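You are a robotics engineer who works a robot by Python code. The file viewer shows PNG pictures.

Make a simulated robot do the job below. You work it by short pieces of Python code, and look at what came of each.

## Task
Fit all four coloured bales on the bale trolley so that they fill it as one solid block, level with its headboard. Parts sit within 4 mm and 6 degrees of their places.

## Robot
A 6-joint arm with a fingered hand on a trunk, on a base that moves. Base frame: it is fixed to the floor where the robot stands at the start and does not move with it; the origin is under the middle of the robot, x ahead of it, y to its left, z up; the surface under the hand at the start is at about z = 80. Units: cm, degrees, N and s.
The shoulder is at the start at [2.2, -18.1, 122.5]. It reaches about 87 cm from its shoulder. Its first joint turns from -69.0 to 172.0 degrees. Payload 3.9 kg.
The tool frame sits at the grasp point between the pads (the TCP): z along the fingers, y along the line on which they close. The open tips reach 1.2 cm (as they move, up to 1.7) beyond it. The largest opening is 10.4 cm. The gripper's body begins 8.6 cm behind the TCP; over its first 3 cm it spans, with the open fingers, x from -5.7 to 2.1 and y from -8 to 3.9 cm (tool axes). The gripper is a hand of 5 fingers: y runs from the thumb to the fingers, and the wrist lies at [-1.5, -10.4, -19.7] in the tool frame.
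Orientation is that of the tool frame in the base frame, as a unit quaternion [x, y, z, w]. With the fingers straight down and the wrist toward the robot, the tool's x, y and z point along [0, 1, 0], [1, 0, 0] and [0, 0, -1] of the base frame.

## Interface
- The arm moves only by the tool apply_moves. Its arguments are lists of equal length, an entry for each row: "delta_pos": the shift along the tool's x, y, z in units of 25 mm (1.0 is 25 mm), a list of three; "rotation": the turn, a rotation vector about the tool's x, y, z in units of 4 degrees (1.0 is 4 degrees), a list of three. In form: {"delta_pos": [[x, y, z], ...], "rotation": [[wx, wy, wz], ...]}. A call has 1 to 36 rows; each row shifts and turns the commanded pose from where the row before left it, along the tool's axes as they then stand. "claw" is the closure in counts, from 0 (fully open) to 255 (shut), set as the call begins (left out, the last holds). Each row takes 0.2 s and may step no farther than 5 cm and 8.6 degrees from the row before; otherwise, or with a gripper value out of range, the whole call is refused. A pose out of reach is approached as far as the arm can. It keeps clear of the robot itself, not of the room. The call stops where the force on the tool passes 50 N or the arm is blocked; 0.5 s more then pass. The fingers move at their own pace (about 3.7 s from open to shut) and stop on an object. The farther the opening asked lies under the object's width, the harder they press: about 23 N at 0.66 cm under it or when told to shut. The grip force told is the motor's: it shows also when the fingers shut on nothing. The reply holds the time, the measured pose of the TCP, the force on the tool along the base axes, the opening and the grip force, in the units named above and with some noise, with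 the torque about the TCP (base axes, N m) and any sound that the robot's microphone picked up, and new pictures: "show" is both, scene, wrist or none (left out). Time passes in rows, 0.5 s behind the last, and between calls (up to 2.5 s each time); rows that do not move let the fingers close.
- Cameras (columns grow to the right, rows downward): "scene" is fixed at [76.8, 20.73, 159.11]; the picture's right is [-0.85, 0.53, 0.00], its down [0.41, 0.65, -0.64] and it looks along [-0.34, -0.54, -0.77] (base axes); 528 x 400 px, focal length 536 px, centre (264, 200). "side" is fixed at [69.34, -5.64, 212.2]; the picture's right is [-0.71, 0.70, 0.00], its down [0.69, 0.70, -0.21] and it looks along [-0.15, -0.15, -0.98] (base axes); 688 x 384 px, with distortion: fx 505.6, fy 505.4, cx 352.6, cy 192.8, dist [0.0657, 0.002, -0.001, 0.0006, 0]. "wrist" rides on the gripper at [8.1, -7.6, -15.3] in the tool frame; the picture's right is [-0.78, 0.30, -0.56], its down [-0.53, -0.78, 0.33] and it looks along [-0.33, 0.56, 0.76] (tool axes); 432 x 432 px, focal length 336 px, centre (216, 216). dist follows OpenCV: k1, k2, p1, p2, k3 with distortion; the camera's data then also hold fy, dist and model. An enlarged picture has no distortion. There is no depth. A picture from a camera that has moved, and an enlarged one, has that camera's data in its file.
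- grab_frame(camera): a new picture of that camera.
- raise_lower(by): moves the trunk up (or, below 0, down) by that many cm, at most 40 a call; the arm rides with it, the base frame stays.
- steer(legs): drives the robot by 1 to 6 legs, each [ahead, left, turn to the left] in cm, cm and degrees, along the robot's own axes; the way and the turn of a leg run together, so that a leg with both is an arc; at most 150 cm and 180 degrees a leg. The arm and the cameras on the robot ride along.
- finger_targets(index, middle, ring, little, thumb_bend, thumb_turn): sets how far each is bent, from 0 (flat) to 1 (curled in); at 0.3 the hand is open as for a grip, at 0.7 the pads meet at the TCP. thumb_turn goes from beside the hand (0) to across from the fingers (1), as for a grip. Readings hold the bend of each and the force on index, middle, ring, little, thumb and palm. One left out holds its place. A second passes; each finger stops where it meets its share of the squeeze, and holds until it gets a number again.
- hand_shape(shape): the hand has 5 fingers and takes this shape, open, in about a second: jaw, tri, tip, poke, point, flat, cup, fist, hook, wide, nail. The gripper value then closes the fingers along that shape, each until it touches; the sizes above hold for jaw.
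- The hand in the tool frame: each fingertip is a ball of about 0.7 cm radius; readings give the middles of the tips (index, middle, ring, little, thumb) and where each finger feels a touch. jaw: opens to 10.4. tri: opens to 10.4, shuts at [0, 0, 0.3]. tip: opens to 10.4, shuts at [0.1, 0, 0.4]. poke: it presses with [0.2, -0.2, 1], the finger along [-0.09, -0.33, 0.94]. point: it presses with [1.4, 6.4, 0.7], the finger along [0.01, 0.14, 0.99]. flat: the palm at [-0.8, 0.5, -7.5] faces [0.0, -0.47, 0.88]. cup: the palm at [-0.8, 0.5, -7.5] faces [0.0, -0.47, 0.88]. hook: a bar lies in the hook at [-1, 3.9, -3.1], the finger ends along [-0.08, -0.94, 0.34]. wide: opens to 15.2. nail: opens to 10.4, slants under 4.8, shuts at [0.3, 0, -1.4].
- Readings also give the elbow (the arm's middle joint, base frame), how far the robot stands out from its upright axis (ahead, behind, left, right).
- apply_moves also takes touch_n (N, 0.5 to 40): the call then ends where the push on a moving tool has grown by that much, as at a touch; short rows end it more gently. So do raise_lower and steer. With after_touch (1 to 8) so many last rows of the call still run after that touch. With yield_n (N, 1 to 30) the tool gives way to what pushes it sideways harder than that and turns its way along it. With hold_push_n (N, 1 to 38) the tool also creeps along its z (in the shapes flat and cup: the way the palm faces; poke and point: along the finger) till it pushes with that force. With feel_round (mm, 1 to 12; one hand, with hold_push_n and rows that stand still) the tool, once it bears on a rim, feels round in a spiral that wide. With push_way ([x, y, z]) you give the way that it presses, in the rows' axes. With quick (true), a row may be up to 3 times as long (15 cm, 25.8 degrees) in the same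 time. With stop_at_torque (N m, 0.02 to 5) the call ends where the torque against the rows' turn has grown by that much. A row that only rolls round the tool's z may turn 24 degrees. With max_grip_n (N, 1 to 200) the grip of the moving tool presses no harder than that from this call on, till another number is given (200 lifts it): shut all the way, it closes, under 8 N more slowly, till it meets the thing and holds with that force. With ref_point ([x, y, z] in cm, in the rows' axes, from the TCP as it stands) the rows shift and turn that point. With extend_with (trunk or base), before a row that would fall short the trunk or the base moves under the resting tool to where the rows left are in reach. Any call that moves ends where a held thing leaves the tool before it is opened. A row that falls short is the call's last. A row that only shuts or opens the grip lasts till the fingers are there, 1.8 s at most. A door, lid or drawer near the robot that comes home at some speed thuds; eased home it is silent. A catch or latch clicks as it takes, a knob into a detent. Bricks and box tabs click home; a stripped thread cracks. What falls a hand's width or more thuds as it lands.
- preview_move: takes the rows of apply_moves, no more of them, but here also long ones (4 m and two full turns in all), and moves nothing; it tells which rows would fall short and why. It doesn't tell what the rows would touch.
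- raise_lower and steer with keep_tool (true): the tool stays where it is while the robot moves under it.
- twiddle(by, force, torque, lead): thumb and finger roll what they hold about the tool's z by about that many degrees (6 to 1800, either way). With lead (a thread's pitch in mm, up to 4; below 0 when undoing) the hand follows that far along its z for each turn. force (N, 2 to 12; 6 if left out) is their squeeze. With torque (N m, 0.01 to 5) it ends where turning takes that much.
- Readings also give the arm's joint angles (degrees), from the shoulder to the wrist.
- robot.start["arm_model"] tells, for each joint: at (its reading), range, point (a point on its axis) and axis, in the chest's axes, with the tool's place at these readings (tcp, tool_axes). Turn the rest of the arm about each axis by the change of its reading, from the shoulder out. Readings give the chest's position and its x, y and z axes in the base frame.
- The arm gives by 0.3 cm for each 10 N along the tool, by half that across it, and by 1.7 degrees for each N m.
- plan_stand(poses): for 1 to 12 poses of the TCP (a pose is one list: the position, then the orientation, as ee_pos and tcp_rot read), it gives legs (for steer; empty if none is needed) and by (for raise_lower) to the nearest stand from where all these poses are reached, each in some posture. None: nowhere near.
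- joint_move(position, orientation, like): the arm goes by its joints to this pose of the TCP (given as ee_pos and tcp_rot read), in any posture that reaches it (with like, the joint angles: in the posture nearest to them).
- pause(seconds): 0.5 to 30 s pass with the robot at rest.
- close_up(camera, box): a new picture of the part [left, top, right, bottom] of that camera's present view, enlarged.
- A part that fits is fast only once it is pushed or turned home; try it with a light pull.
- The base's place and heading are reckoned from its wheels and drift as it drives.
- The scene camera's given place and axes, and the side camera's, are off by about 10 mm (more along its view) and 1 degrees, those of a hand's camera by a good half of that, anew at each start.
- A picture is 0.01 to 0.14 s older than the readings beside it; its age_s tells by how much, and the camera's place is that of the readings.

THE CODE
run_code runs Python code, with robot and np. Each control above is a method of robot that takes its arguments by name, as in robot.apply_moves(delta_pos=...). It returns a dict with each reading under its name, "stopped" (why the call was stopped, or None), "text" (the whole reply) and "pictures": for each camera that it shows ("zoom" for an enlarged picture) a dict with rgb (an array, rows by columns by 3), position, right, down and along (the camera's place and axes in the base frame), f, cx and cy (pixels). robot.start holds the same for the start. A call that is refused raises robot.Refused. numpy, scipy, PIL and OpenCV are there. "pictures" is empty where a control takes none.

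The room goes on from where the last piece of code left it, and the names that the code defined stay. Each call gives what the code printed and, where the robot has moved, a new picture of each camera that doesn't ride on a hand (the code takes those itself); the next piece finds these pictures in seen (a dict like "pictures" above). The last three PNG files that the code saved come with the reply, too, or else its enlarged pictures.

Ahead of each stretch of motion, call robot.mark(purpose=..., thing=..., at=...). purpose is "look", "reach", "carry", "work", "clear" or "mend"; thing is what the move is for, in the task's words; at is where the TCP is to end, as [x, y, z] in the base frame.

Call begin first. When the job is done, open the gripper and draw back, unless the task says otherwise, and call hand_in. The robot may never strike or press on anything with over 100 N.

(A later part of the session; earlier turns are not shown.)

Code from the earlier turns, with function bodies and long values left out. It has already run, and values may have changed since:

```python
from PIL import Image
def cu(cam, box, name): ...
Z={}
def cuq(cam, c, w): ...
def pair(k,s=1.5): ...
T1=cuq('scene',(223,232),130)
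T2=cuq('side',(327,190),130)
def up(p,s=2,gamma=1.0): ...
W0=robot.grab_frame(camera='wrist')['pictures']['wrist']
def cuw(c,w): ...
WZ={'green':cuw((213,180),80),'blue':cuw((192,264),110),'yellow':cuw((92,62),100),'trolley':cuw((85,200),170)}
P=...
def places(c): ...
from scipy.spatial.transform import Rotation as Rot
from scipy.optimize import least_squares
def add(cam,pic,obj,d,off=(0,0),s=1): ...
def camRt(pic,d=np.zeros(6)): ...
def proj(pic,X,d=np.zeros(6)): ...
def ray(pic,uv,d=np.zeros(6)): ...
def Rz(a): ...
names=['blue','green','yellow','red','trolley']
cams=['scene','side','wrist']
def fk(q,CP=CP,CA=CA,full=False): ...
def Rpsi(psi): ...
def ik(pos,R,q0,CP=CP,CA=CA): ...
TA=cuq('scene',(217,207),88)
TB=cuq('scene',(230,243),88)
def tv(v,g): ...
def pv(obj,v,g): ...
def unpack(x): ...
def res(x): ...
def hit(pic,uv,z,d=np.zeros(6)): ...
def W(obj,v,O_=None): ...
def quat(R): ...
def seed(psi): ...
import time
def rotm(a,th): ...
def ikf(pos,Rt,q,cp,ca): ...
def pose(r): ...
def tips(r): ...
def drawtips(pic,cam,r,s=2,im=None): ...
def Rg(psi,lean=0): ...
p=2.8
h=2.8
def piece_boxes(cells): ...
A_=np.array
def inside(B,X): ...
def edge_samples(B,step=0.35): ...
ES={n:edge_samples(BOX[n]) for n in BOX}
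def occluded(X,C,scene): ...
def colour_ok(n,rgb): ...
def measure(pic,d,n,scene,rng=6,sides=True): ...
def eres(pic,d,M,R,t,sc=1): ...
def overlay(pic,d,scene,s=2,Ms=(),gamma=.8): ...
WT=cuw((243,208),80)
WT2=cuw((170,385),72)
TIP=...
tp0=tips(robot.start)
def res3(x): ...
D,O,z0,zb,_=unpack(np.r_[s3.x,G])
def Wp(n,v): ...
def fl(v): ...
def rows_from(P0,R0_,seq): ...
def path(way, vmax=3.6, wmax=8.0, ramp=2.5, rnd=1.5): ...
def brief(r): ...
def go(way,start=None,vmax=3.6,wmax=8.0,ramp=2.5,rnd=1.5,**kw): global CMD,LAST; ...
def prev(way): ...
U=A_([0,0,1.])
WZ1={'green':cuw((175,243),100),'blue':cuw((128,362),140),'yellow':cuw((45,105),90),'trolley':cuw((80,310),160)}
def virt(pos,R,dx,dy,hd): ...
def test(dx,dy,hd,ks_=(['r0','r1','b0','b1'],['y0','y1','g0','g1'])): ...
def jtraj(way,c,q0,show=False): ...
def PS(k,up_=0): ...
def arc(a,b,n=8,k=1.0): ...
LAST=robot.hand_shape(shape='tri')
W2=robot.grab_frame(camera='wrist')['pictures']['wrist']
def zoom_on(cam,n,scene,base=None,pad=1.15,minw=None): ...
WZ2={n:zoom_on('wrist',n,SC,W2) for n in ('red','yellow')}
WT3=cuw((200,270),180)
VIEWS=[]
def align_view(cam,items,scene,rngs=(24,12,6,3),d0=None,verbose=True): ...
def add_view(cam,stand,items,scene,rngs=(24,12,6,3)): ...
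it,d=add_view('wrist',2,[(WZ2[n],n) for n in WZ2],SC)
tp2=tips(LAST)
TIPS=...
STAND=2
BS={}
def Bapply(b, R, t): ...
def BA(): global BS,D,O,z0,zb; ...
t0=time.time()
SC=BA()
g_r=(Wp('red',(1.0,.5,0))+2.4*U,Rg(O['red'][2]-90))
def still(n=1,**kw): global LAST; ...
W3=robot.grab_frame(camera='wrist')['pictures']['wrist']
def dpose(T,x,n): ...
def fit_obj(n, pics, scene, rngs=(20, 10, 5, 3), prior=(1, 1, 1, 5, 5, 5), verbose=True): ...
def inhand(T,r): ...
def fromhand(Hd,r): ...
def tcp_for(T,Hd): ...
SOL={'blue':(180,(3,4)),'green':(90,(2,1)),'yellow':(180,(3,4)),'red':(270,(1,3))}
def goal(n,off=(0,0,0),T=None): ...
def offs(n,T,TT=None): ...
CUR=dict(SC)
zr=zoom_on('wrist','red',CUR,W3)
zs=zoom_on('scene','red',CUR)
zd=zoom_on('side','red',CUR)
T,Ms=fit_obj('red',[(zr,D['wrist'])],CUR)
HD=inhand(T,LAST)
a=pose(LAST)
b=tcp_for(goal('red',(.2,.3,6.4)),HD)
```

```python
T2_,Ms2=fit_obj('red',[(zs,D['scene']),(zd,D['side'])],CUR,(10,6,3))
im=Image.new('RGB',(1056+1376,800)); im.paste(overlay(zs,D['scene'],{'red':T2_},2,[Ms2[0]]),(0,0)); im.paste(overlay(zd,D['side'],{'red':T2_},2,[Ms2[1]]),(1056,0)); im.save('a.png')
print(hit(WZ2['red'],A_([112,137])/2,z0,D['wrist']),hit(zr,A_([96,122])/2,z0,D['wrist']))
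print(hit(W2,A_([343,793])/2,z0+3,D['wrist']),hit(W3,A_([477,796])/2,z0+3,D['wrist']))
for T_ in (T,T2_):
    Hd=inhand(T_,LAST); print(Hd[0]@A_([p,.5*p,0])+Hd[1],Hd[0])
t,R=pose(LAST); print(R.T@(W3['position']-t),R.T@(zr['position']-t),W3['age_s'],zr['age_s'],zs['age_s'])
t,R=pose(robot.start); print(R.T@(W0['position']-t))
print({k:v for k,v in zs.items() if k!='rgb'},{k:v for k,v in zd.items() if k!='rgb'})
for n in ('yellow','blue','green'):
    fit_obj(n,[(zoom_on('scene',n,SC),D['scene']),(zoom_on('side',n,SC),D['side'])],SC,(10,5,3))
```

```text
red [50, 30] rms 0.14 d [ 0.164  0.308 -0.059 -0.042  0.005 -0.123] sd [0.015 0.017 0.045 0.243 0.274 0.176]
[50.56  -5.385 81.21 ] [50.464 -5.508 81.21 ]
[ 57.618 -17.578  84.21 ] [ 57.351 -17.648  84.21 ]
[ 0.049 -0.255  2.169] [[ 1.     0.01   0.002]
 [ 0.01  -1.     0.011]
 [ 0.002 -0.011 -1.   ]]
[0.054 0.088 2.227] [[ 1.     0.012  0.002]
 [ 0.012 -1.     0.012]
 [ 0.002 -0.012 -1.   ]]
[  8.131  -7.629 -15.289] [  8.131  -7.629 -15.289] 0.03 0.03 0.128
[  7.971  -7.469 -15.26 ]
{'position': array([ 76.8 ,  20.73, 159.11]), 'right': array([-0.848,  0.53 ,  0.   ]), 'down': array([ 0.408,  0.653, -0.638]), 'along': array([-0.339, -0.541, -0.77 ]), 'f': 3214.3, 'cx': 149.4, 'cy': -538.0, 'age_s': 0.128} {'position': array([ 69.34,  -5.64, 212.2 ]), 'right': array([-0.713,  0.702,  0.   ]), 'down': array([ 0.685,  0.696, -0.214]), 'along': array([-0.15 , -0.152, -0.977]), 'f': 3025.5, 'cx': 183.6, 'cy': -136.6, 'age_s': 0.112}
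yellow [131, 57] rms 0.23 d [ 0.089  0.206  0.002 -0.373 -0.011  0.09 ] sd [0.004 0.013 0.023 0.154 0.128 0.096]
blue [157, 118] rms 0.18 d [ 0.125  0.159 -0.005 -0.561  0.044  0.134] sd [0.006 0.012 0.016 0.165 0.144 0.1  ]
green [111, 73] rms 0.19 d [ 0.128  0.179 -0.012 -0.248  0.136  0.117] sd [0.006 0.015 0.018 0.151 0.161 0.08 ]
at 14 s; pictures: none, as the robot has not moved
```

```python
def dfix(cam):
    pic=robot.start['pictures'][cam]; Rc,C=camRt(pic,D[cam]); b=BS[0]; Rb=Rz(b[2]); c=A_([10,0,0.])
    R1=Rb.T@Rc; C1=Rb.T@(C-c-[b[0],b[1],b[3]])+c; Rn,Cn=camRt(pic)
    return np.r_[Rn.T@(C1-Cn),np.degrees(Rot.from_matrix(Rn.T@R1).as_rotvec())]
def lookall(n,statics,save=True,rngs=(20,10,5,3)):
    global HD
    CUR[n]=fromhand(HD,LAST); pics=[]; tiles=[]; keep={}
    for cam in cams:
        base=robot.grab_frame(camera='wrist')['pictures']['wrist'] if cam=='wrist' else None
        d0=D[cam] if cam=='wrist' else dfix(cam)
        zt=zoom_on(cam,'trolley',CUR,base); zn=zoom_on(cam,n,CUR,base)
        items=[(zt,'trolley')]+[(zoom_on(cam,k,CUR,base),k) for k in statics]
        it,d=align_view(cam,items,CUR,rngs if cam=='wrist' else (5,3),d0); keep[cam]=(it,d)
        pics.append((zn,d)); tiles.append((zt,d,[M for _,k,M in it if k=='trolley']))
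    Tw,_=fit_obj(n,pics[2:],CUR,rngs); CUR[n]=Tw; print('  wrist only',*offs(n,Tw))
    Tf,_=fit_obj(n,pics[:2],CUR,(8,4,3)); print('  fixed only',*offs(n,Tf))
    T,Ms=fit_obj(n,pics,CUR,(5,3)); CUR[n]=T; print('  ALL',*offs(n,T))
    HD=inhand(T,LAST); print('  in hand',HD[1],np.degrees(Rot.from_matrix(HD[0]).as_rotvec()))
    if save:
        for (zt,d,M),f in zip(tiles,('a.png','b.png','c.png')): overlay(zt,d,CUR,2,M).save(f)
    return keep
robot.mark(purpose='carry',thing='red bale',at=fl(tcp_for(goal('red'),HD)[0]))
a=pose(LAST); b=tcp_for(goal('red',(.15,.25,6.5)),HD)
m1=(a[0]+[0,0,5],a[1]); m2=arc(a,b,5,0)[0]; m2[0][2]=b[0][2]+1.5; m3=arc(a,b,5,0)[3]; m3[0][2]=b[0][2]+1.5
go([m1,m2,m3,b],vmax=3.0)
K=lookall('red',['blue','green','yellow'])
```

```text
t 17.7 pos [ 54.5  -31.52  94.08] psi -12.25 z-axis [ 0.008  0.009 -1.   ] stopped None
  F [0.9, 0.0, -0.5] gap 2.09 grip 12.0 ff [5.7, 5.7, 0.0, 0.0, 11.5, 0.0] bend [0.62, 0.63, 1.0, 1.0, 0.61, 1.0]
  tips [[0.95, 1.71, 0.37], [-0.98, 1.62, 0.36], [-2.6, -0.46, -6.58], [-3.72, -0.62, -6.98], [0.1, -2.0, 0.27]] q [0.4, 28.4, 0.0, 114.4, 16.3, -76.9, 23.5] chest [7.14, 4.1, 132.69]
   ['touch: [[0.97, 1.28, 0.36], [-0.81, 1.27, 0.41], -, -, [0.13, -1.51, 0.3]]', "joints allow a turn about the tool's z of: [90.0, -110.0]"]
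  rows 15 err [ 0.164  0.045 -0.019] [0.569 0.197 0.144]
scene [('trolley', 51), ('blue', 108), ('green', 109), ('yellow', 131)] rms 0.36 [ 0.043 -0.036  0.004 -0.024 -0.024  0.008]
side [('trolley', 36), ('blue', 119), ('green', 73), ('yellow', 57)] rms 0.18 [-0.085  0.225  0.081  0.1    0.029 -0.003]
wrist [('trolley', 38), ('blue', 58), ('yellow', 117)] rms 0.26 [0.226 0.198 0.091 0.05  0.073 0.166]
red [76] rms 0.19 d [-0.066 -0.199 -0.2   -1.094 -0.527 -1.416] sd [0.011 0.01  0.026 0.279 0.166 0.167]
  wrist only [0.02  0.387 6.304] [ 0.435  0.445 -1.272]
red [69, 74] rms 0.28 d [ 0.001  0.009  0.007 -0.094  0.366 -0.078] sd [0.016 0.008 0.019 0.179 0.307 0.249]
  fixed only [0.022 0.378 6.31 ] [ 0.613  0.111 -1.347]
red [68, 82, 76] rms 0.38 d [ 0.004 -0.002 -0.014  0.006  0.122  0.   ] sd [0.007 0.005 0.01  0.139 0.145 0.131]
  ALL [0.016 0.387 6.29 ] [ 0.458  0.325 -1.271]
  in hand [-3.064  1.006  2.288] [-179.956   -3.142   -1.685]
at 18 s; pictures: scene, side, a.png, b.png, c.png
```

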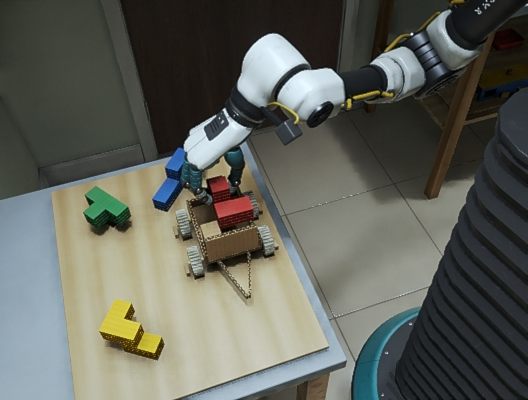

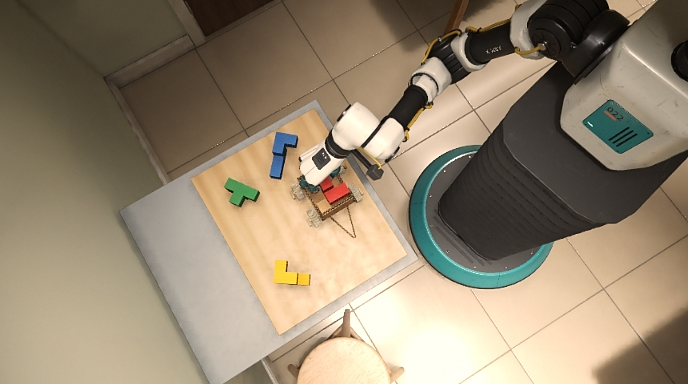

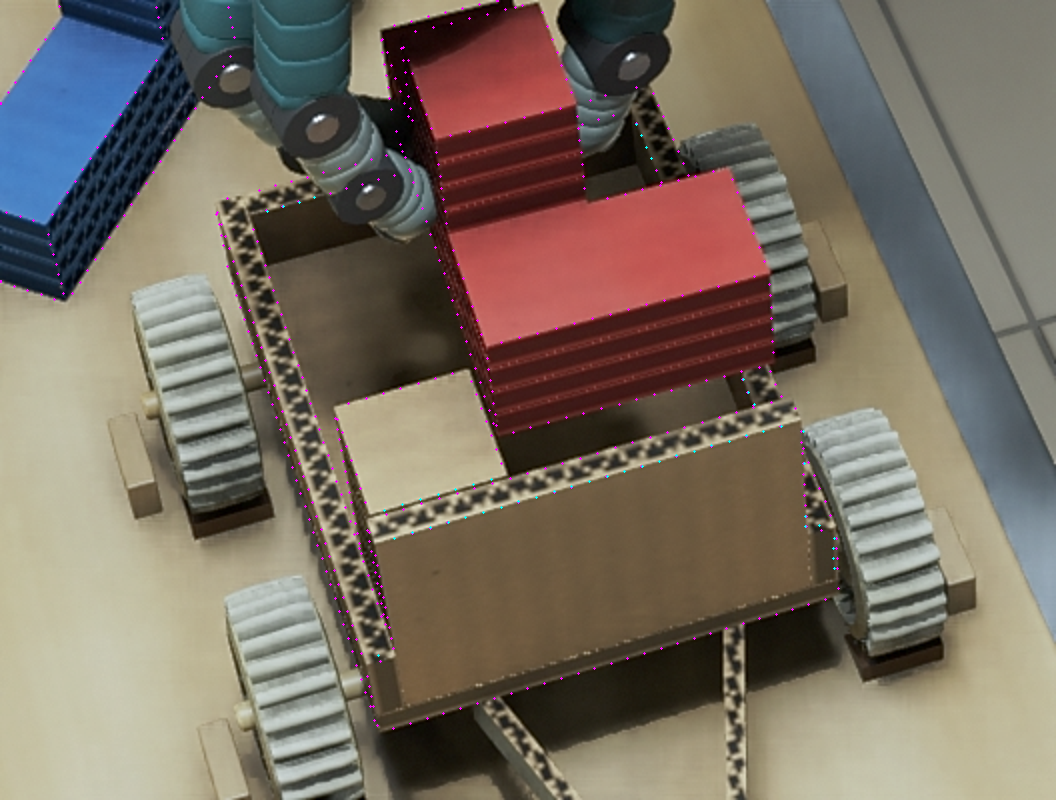

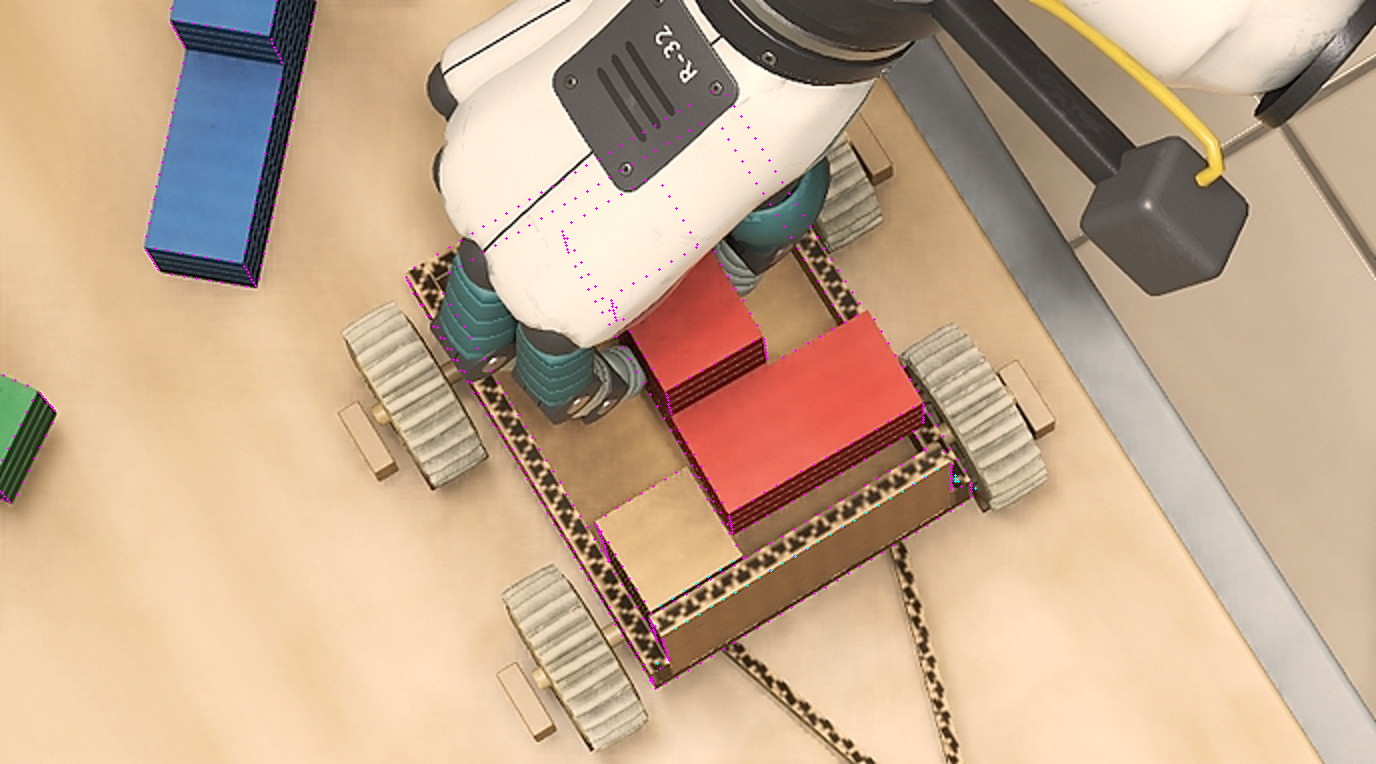

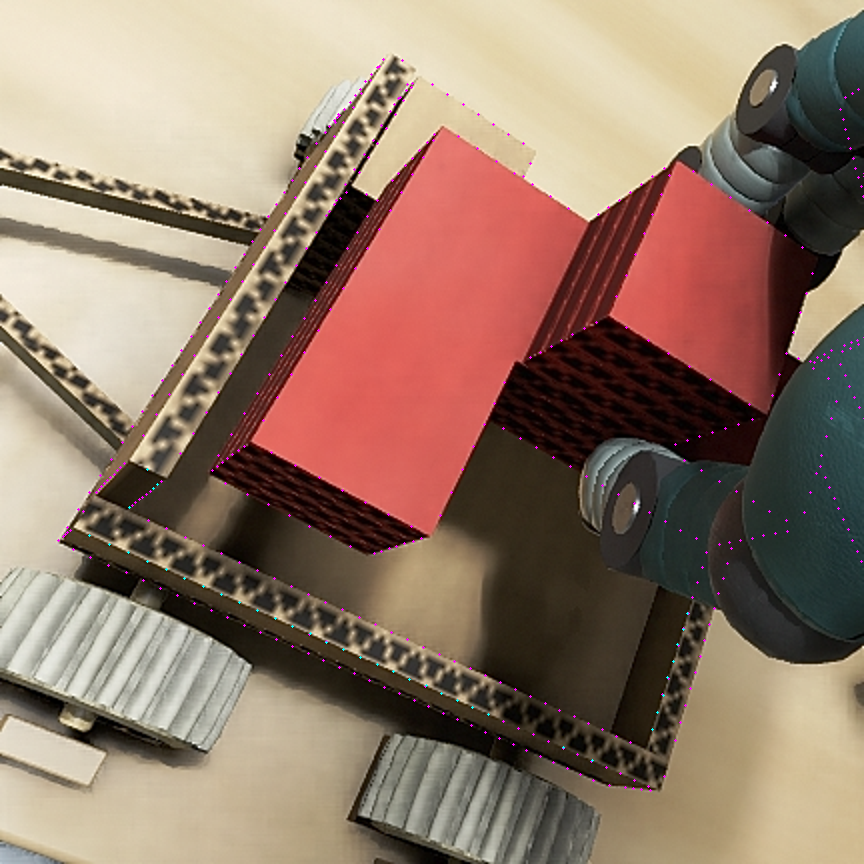

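```python
w1=tcp_for(goal('red',(.15,.25,5.9)),HD); w2=tcp_for(goal('red',(.08,.12,2.2)),HD)
go([w1,w2],vmax=.5,wmax=1,ramp=1,touch_n=3)
K=lookall('red',['blue','green','yellow'])
```

```text
t 20.4 pos [ 54.48 -31.23  89.86] psi -10.88 z-axis [ 0.01  0.01 -1.  ] stopped None
  F [-0.9, 0.0, 0.5] gap 2.09 grip 11.7 ff [5.7, 5.7, 0.0, 0.0, 11.5, 0.1] bend [0.62, 0.63, 1.0, 1.0, 0.61, 1.0]
  tips [[0.95, 1.71, 0.37], [-0.98, 1.62, 0.36], [-2.6, -0.46, -6.58], [-3.72, -0.62, -6.98], [0.1, -2.0, 0.27]] q [-0.9, 25.0, 0.0, 109.0, 14.4, -70.5, 19.7] chest [7.14, 4.12, 132.69]
   ['touch: [[0.89, 1.35, 0.4], [-0.94, 1.19, 0.42], -, -, [0.15, -1.48, 0.27]]', "joints allow a turn about the tool's z of: [110.0, -110.0]"]
  rows 10 err [-0.062  0.01  -0.111] [-0.449 -0.315  0.106]
scene [('trolley', 52), ('blue', 123), ('green', 109), ('yellow', 130)] rms 0.36 [ 0.043 -0.048 -0.001 -0.031 -0.023  0.005]
side [('trolley', 41), ('blue', 118), ('green', 73), ('yellow', 57)] rms 0.17 [-0.099  0.232  0.076  0.103  0.035 -0.004]
wrist [('trolley', 38), ('blue', 32), ('yellow', 93)] rms 0.30 [ 0.234  0.175 -0.017 -0.005  0.125  0.117]
red [67] rms 0.11 d [ 0.094  0.016  0.139  0.003 -0.045 -0.041] sd [0.014 0.011 0.026 0.301 0.205 0.196]
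  wrist only [0.054 0.092 2.21 ] [0.353 0.451 0.066]
red [42, 63] rms 0.25 d [-0.013 -0.006 -0.009 -0.188  0.467 -0.195] sd [0.02  0.013 0.024 0.303 0.356 0.301]
  fixed only [0.066 0.103 2.199] [ 0.642  0.037 -0.127]
red [42, 62, 67] rms 0.25 d [ 0.002 -0.003 -0.013 -0.016  0.119 -0.015] sd [0.009 0.007 0.012 0.209 0.181 0.158]
  ALL [0.052 0.095 2.197] [0.395 0.339 0.051]
  in hand [-3.035  1.092  2.163] [-179.884   -3.228   -1.728]
at 20 s; pictures: scene, side, a.png, b.png, c.png
```

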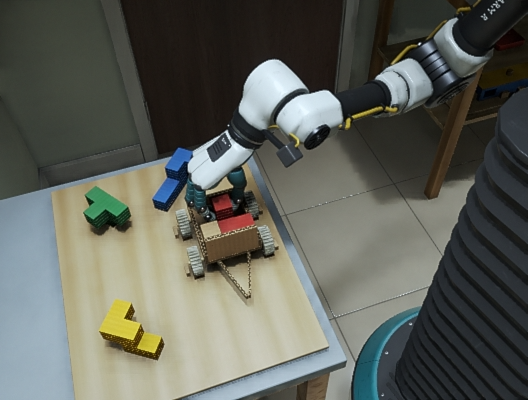

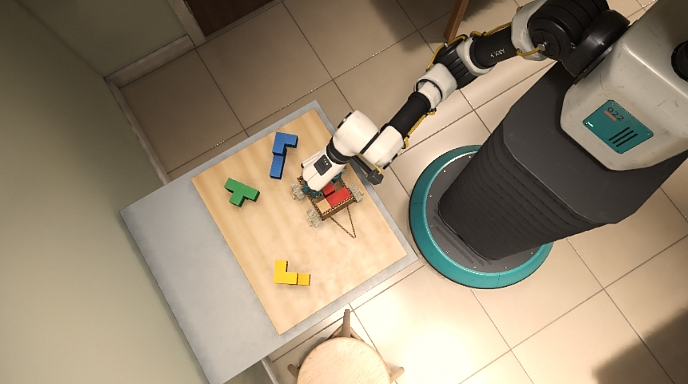

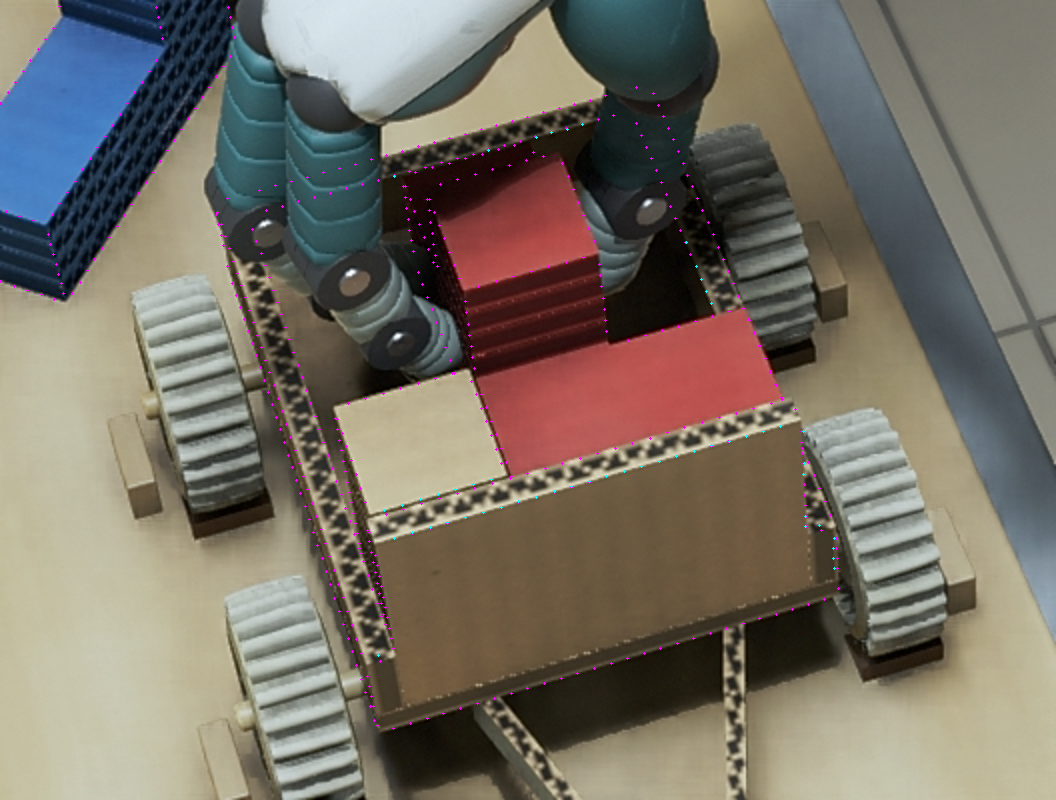

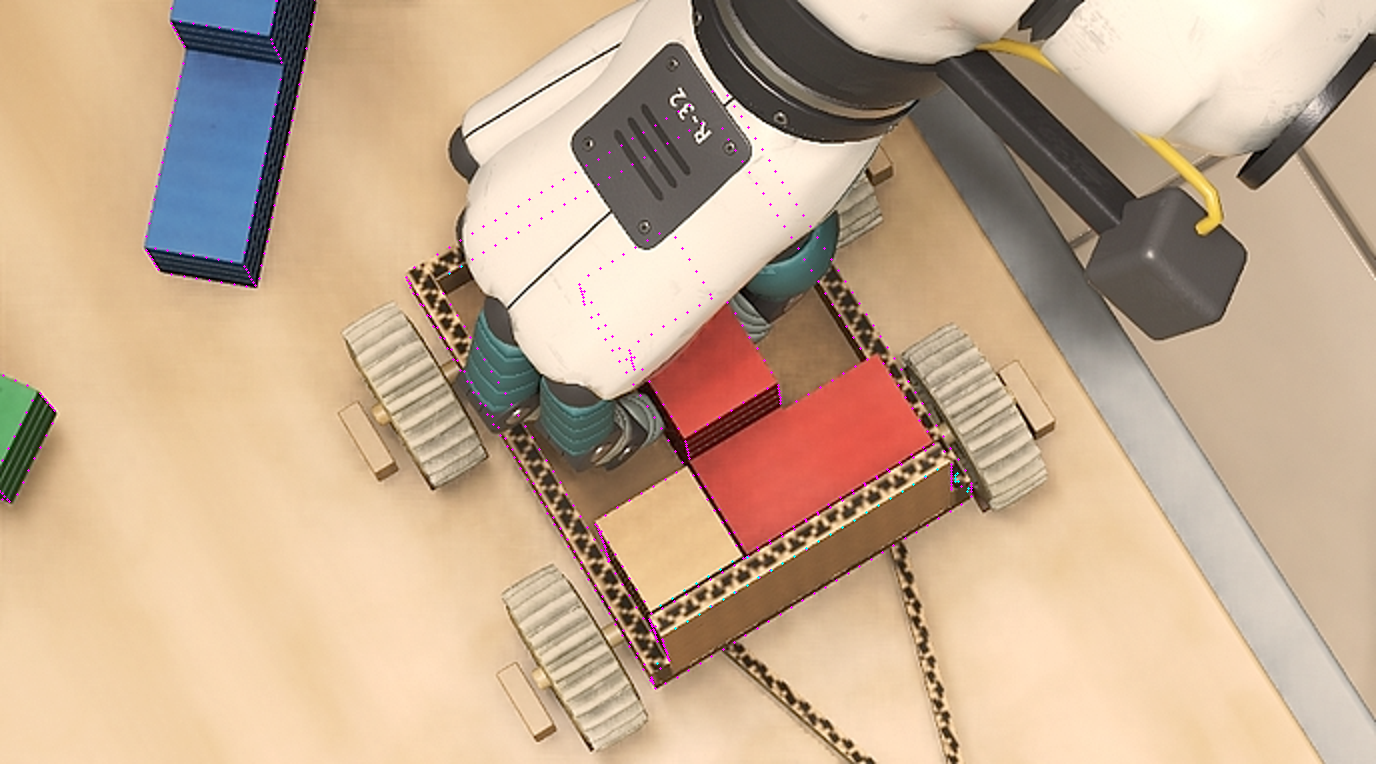

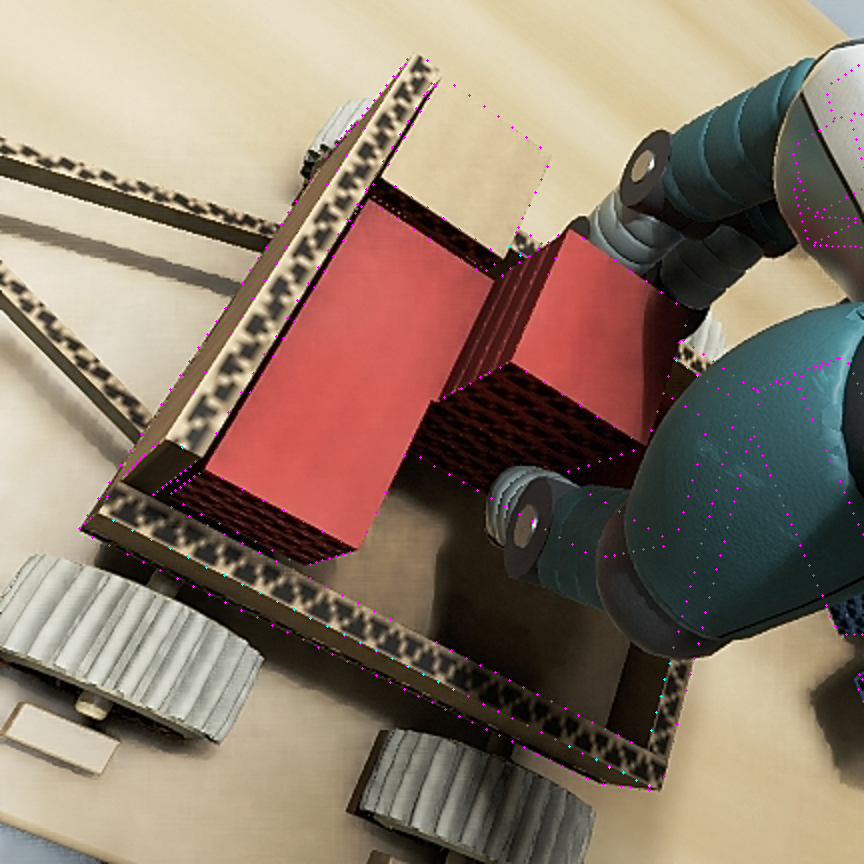

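```python
w1=tcp_for(goal('red',(0,.03,1.9)),HD); w2=tcp_for(goal('red',(0,0,-.06)),HD)
go([w1,w2],vmax=.35,wmax=1,ramp=1,rnd=.5,touch_n=3)
K=lookall('red',['blue','green','yellow'])
```

```text
t 22.7 pos [ 54.6  -31.15  87.59] psi -10.88 z-axis [ 0.009  0.023 -1.   ] stopped None
  F [1.0, 0.1, 1.9] gap 2.07 grip 12.2 ff [6.1, 5.3, 0.0, 0.0, 11.3, 0.0] bend [0.62, 0.62, 1.0, 1.0, 0.61, 1.0]
  tips [[0.84, 1.73, 0.36], [-0.98, 1.62, 0.36], [-2.6, -0.46, -6.58], [-3.72, -0.62, -6.98], [0.1, -2.0, 0.27]] q [-1.2, 23.6, 0.0, 105.6, 14.1, -67.1, 18.6] chest [7.12, 4.14, 132.69]
   ['touch: [[0.72, 1.29, 0.4], [-0.9, 1.18, 0.44], -, -, [0.09, -1.51, 0.25]]', "joints allow a turn about the tool's z of: [120.0, -120.0]"]
  rows 8 err [0.049 0.001 0.004] [ 0.272 -0.23   0.053]
scene [('trolley', 54), ('blue', 132), ('green', 110), ('yellow', 130)] rms 0.35 [ 0.036 -0.044 -0.004 -0.027 -0.019  0.003]
side [('trolley', 41), ('blue', 117), ('green', 73), ('yellow', 57)] rms 0.18 [-0.083  0.213  0.073  0.094  0.029 -0.004]
wrist [('trolley', 48), ('blue', 15), ('green', 20), ('yellow', 71)] rms 0.30 [0.148 0.133 0.185 0.1   0.035 0.075]
red [52] rms 0.07 d [-0.061  0.032  0.081 -0.473  0.158  0.163] sd [0.014 0.015 0.031 0.348 0.153 0.212]
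  wrist only [ 0.021 -0.029  0.032] [0.179 0.115 0.217]
red [32, 34] rms 0.15 d [-0.008 -0.011 -0.022 -0.069  0.405 -0.179] sd [0.027 0.023 0.028 0.423 0.465 0.492]
  fixed only [ 0.027 -0.015  0.008] [ 0.337 -0.265  0.039]
red [32, 39, 53] rms 0.24 d [ 0.009 -0.005 -0.024  0.089  0.072  0.077] sd [0.008 0.012 0.013 0.256 0.143 0.172]
  ALL [ 0.011 -0.026  0.008] [0.108 0.025 0.293]
  in hand [-3.025  1.051  2.077] [-179.734   -2.85    -2.388]
at 23 s; pictures: scene, side, a.png, b.png, c.png
```

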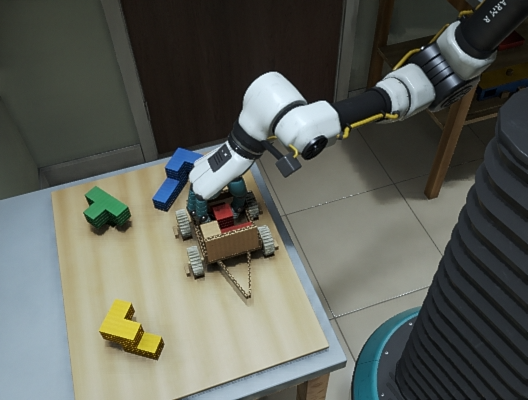

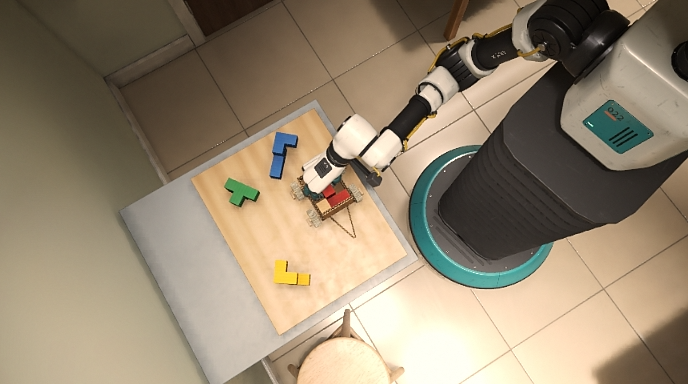

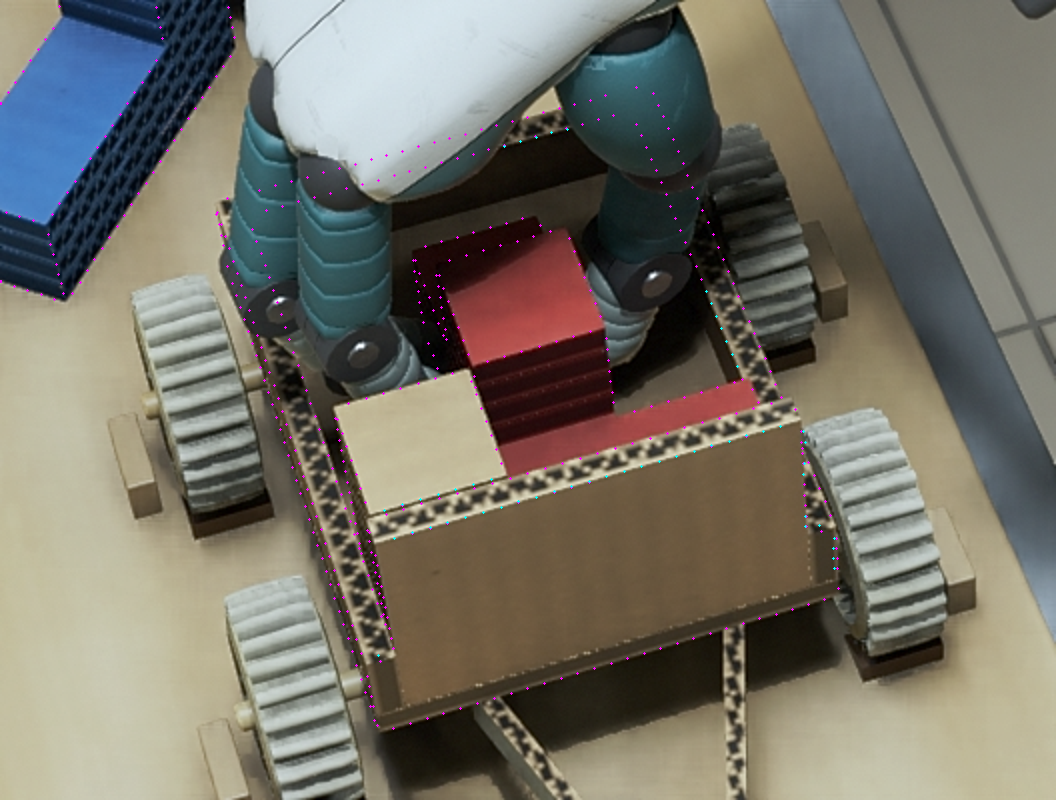

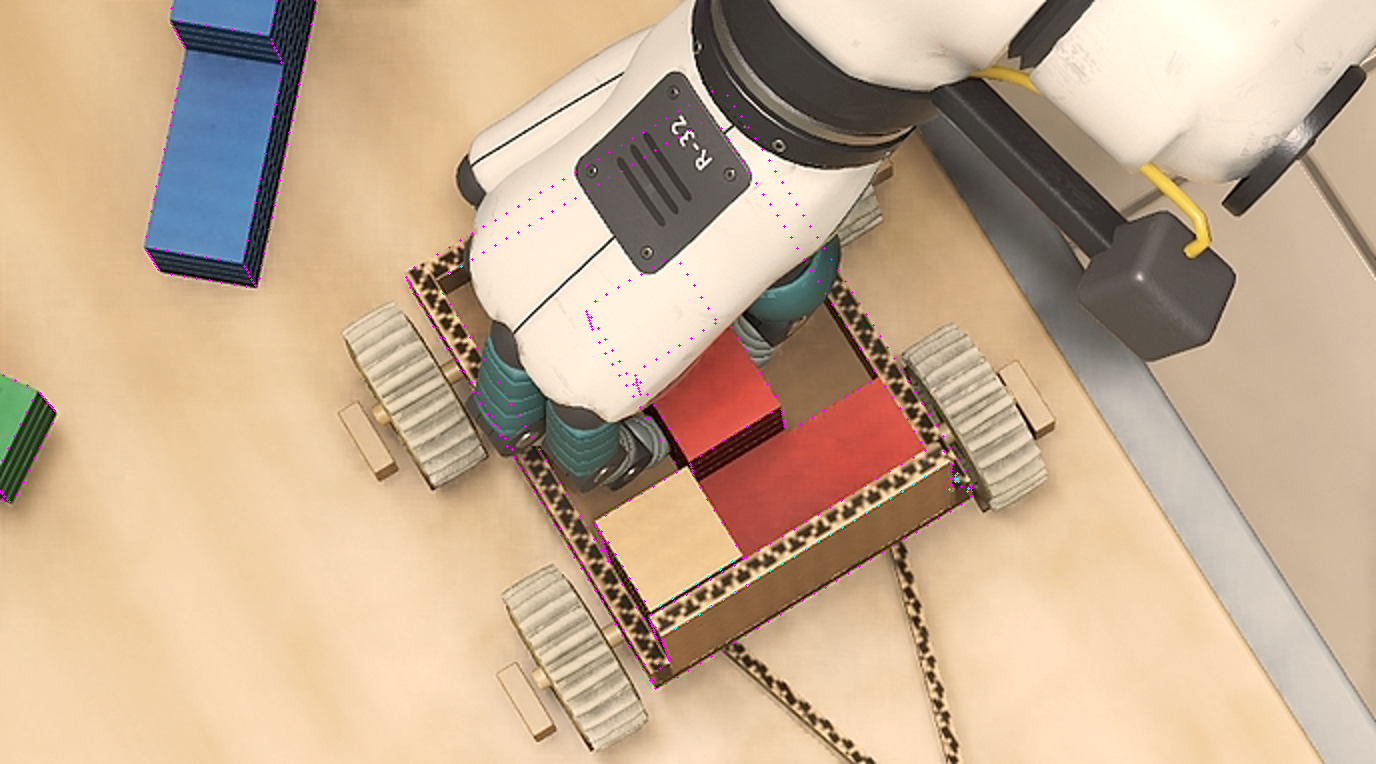

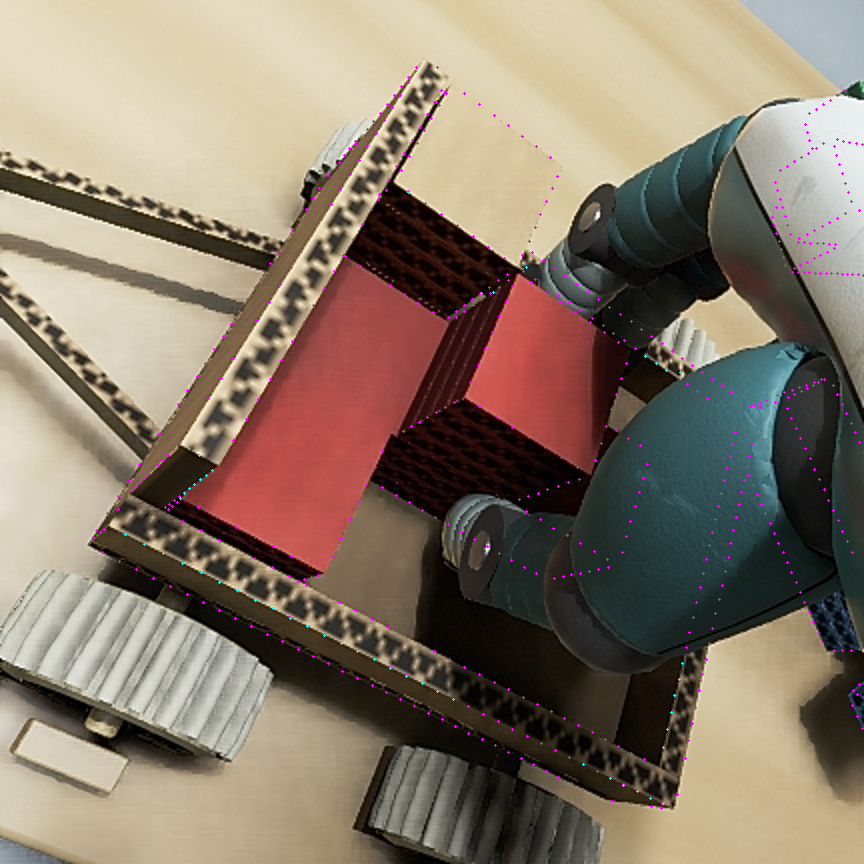

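```python
VIEWS.append(dict(cam='wrist',stand=2,items=K['wrist'][0],d=K['wrist'][1]))
def grasp(n,v,dpsi,lean,depth,T=None):
    R,t=T or SC[n]; yaw=np.degrees(np.arctan2(R[1,0],R[0,0])); Rt=Rg(yaw+dpsi,lean)
    X=R@(A_([v[0]*p,v[1]*p,2*h]))+t-depth*U
    return X-Rt@A_([0,-.1,.25]),Rt
g_b=grasp('blue',(.5,3),-90,10,.45); hv=(g_b[0]+2.6*U,g_b[1])
a=pose(LAST); up1=(a[0]+6.5*U,a[1]); mid=arc(up1,hv,3,0)[1]; mid[0][2]=up1[0][2]+.5
prev([up1,mid,hv,g_b])
robot.mark(purpose='clear',thing='red bale',at=fl(up1[0]))
still(1,claw=157)
robot.mark(purpose='reach',thing='blue bale',at=fl(g_b[0]))
if LAST['finger_gap']>3.5:
    go([up1,mid,hv],vmax=2.8,wmax=6.5,rnd=1.0,claw=62)
def look_static(n,camlist=cams,statics=()):
    pics=[]
    for cam in camlist:
        z=zoom_on(cam,n,CUR)
        if z is not None: pics.append((z,D[cam] if cam=='wrist' else dfix(cam)))
    T,Ms=fit_obj(n,pics,CUR); return T,pics,Ms
T,pics,Ms=look_static('red',cams[:2]); CUR['red']=T
TT,_,_=look_static('trolley',cams[:2]); print(offs('red',T))
Tb,pics,Ms=look_static('blue',['wrist'])
overlay(*pics[0],{'blue':Tb},2,Ms).save('a.png')
overlay(zoom_on('side','trolley',CUR),dfix('side'),CUR).save('b.png')
```

```text
every row is in reach
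fingertips at the last pose, as now bent (base frame): [[55.2, -46.8, 86.4], [56.1, -48.2, 86.1], [56.1, -51.7, 92.7], [56.6, -52.8, 92.9], [52.6, -49.5, 86.4]]
t 24.2 pos [ 54.55 -31.06  87.52] psi -10.87 z-axis [ 0.006  0.024 -1.   ] stopped None
  F [0.1, -0.5, -0.5] gap 3.87 grip 0.1 ff [0.0, 0.0, 0.0, 0.0, 0.0, 0.0] bend [0.54, 0.54, 0.95, 0.96, 0.55, 1.0]
  tips [[0.86, 2.73, 0.36], [-0.88, 2.78, 0.43], [-2.46, -0.73, -5.62], [-3.72, -0.93, -6.17], [-0.05, -2.88, 0.29]] q [-1.1, 23.5, 0.0, 105.3, 14.1, -66.9, 18.5] chest [7.13, 4.13, 132.69]
   ['mean force: [0.15, -0.43, 0.89]', "joints allow a turn about the tool's z of: [120.0, -120.0]"]
t 28.0 pos [ 54.29 -48.54  89.27] psi 35.39 z-axis [-0.104  0.141 -0.984] stopped None
  F [-0.5, 0.2, -0.1] gap 7.88 grip 0.2 ff [0.0, 0.0, 0.0, 0.1, 0.0, 0.0] bend [0.4, 0.39, 0.95, 0.96, 0.41, 0.99]
  tips [[0.93, 4.63, 0.4], [-0.95, 4.75, 0.4], [-2.46, -0.73, -5.62], [-3.72, -0.93, -6.17], [0.03, -4.86, 0.28]] q [31.1, 46.8, 0.0, 48.9, 75.8, -82.1, -63.3] chest [7.18, 4.14, 132.68]
   ["joints allow a turn about the tool's z of: [170.0, 0.0]"]
  rows 13 err [-0.059 -0.046  0.063] [-0.018  0.211 -0.238]
red [53, 61] rms 0.20 d [ 0.112 -0.047 -0.012  0.04   0.087  0.788] sd [0.011 0.012 0.02  0.137 0.201 0.141]
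trolley [85, 62] rms 0.13 d [ 0.094 -0.009  0.005  0.11  -0.063  0.326] sd [0.012 0.011 0.019 0.081 0.224 0.12 ]
(array([-0.107, -0.008, -0.004]), array([ 0.089, -0.068,  1.082]))
blue [80] rms 0.12 d [-0.012  0.102  0.04  -0.096  0.044  0.115] sd [0.023 0.008 0.041 0.231 0.19  0.107]
at 28 s; pictures: scene, side, a.png, b.png
```

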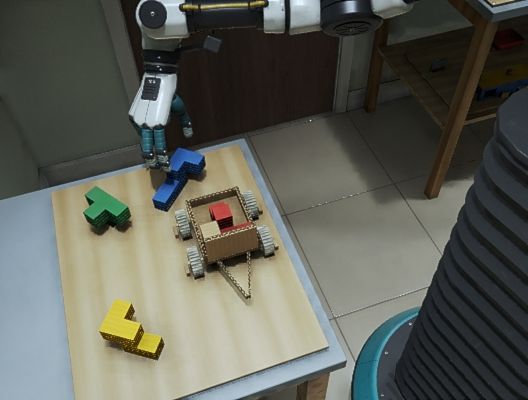

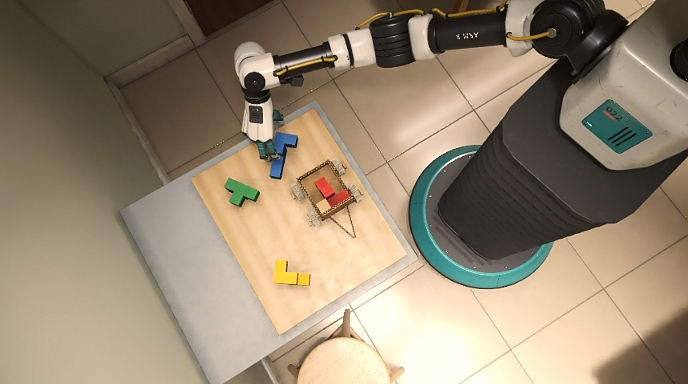

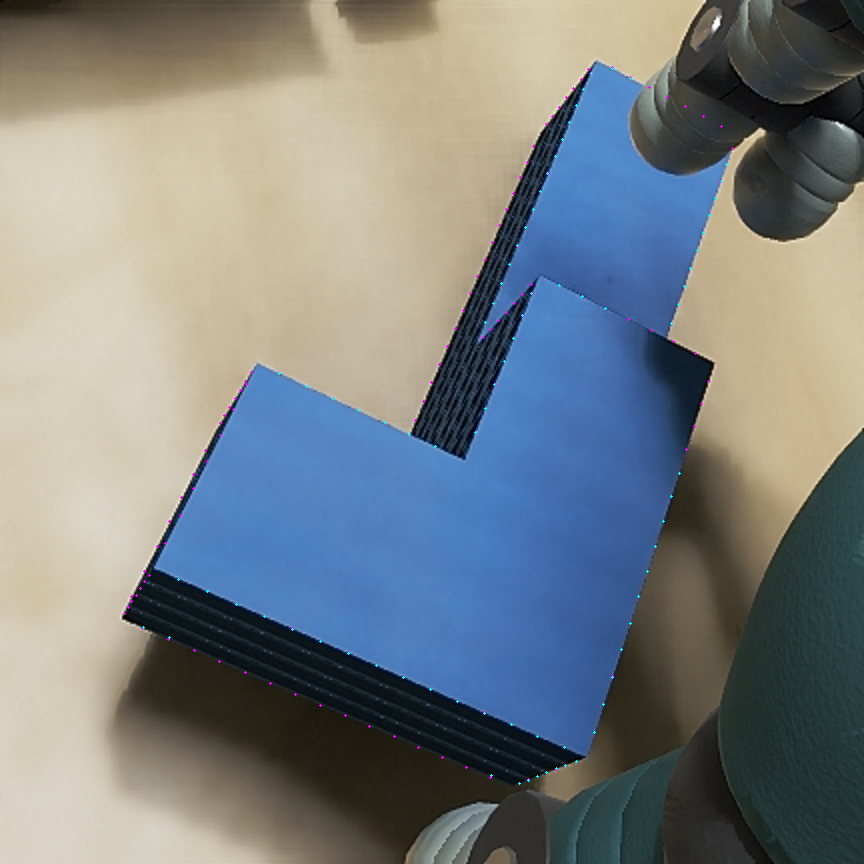

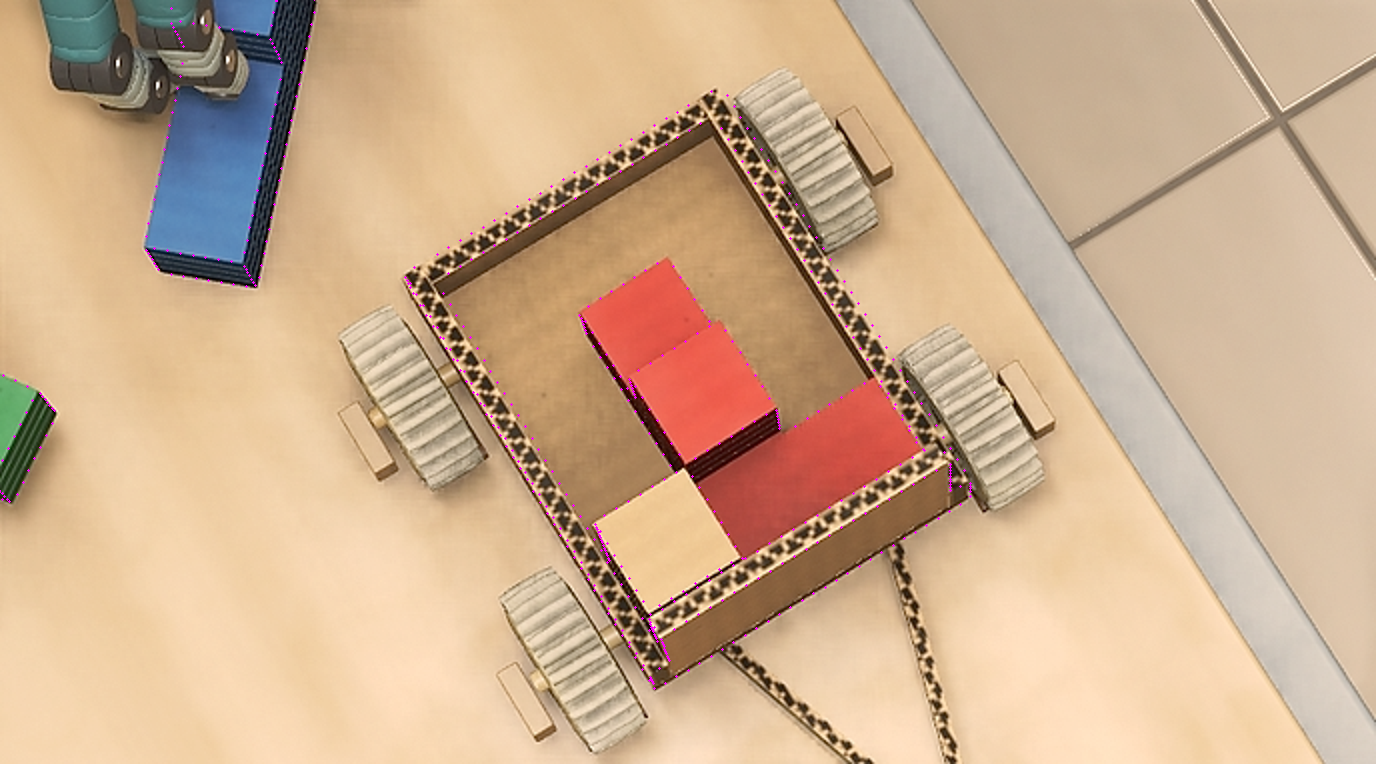

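```python
PLANAR=(1,1,.002,.01,.01,5)
def flat(T,z):
    yaw=np.degrees(np.arctan2(T[0][1,0],T[0][0,0])); return Rz(yaw),A_([T[1][0],T[1][1],z])
def update_placed(ns):
    for n in ['trolley']+ns:
        CUR[n]=flat(CUR[n],zb); pics=[(zoom_on(c,n,CUR),dfix(c)) for c in cams[:2]]
        CUR[n],_=fit_obj(n,pics,CUR,(8,4,3),PLANAR)
    SC['trolley']=CUR['trolley']
    for n in ns: print(n,*offs(n,CUR[n]))
update_placed(['red'])
g_b=grasp('blue',(.5,3),-90,10,.48,flat(Tb,z0+.04))
go([g_b],vmax=1.2,ramp=1,claw=85)
Tb2,pics,Ms=look_static('blue',['wrist'])
print('tips in piece frame',(tips(LAST)-Tb2[1])@Tb2[0])
Hs=zoom_on('scene','blue',CUR,pad=1.5); drawtips(Hs,'scene',LAST).save('a.png')
```

```text
trolley [83, 63] rms 0.28 d [ 0.096 -0.017  0.     0.004 -0.001  0.283] sd [0.01  0.006 0.002 0.014 0.01  0.113]
red [53, 66] rms 0.22 d [ 0.007  0.006  0.    -0.001  0.    -0.003] sd [0.005 0.006 0.002 0.01  0.01  0.128]
red [-0.016 -0.013 -0.   ] [ 0.004 -0.     0.796]
t 29.4 pos [ 54.41 -48.46  86.71] psi 35.78 z-axis [-0.099  0.143 -0.985] stopped None
  F [-1.3, -0.1, 0.4] gap 6.85 grip 0.0 ff [0.1, 0.0, 0.1, 0.0, 0.1, 0.0] bend [0.43, 0.44, 0.95, 0.96, 0.45, 0.99]
  tips [[0.77, 4.17, 0.39], [-0.92, 4.16, 0.39], [-2.46, -0.73, -5.62], [-3.72, -0.93, -6.17], [0.0, -4.21, 0.28]] q [36.0, 43.9, 0.0, 38.7, 72.6, -80.7, -70.6] chest [7.2, 4.15, 132.68]
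   ["joints allow a turn about the tool's z of: [160.0, 0.0]"]
  rows 4 err [ 0.071 -0.06   0.093] [ 0.099 -0.128  0.029]
blue [65] rms 0.18 d [-0.044  0.106  0.079  0.09   0.064  0.164] sd [0.031 0.014 0.046 0.28  0.233 0.124]
tips in piece frame [[ 2.072  4.089  5.182]
 [ 0.407  4.098  4.892]
 [-2.141  9.005 10.534]
 [-3.477  9.206 10.859]
 [ 1.297 12.469  5.135]]
at 29 s; pictures: scene, side, a.png
```

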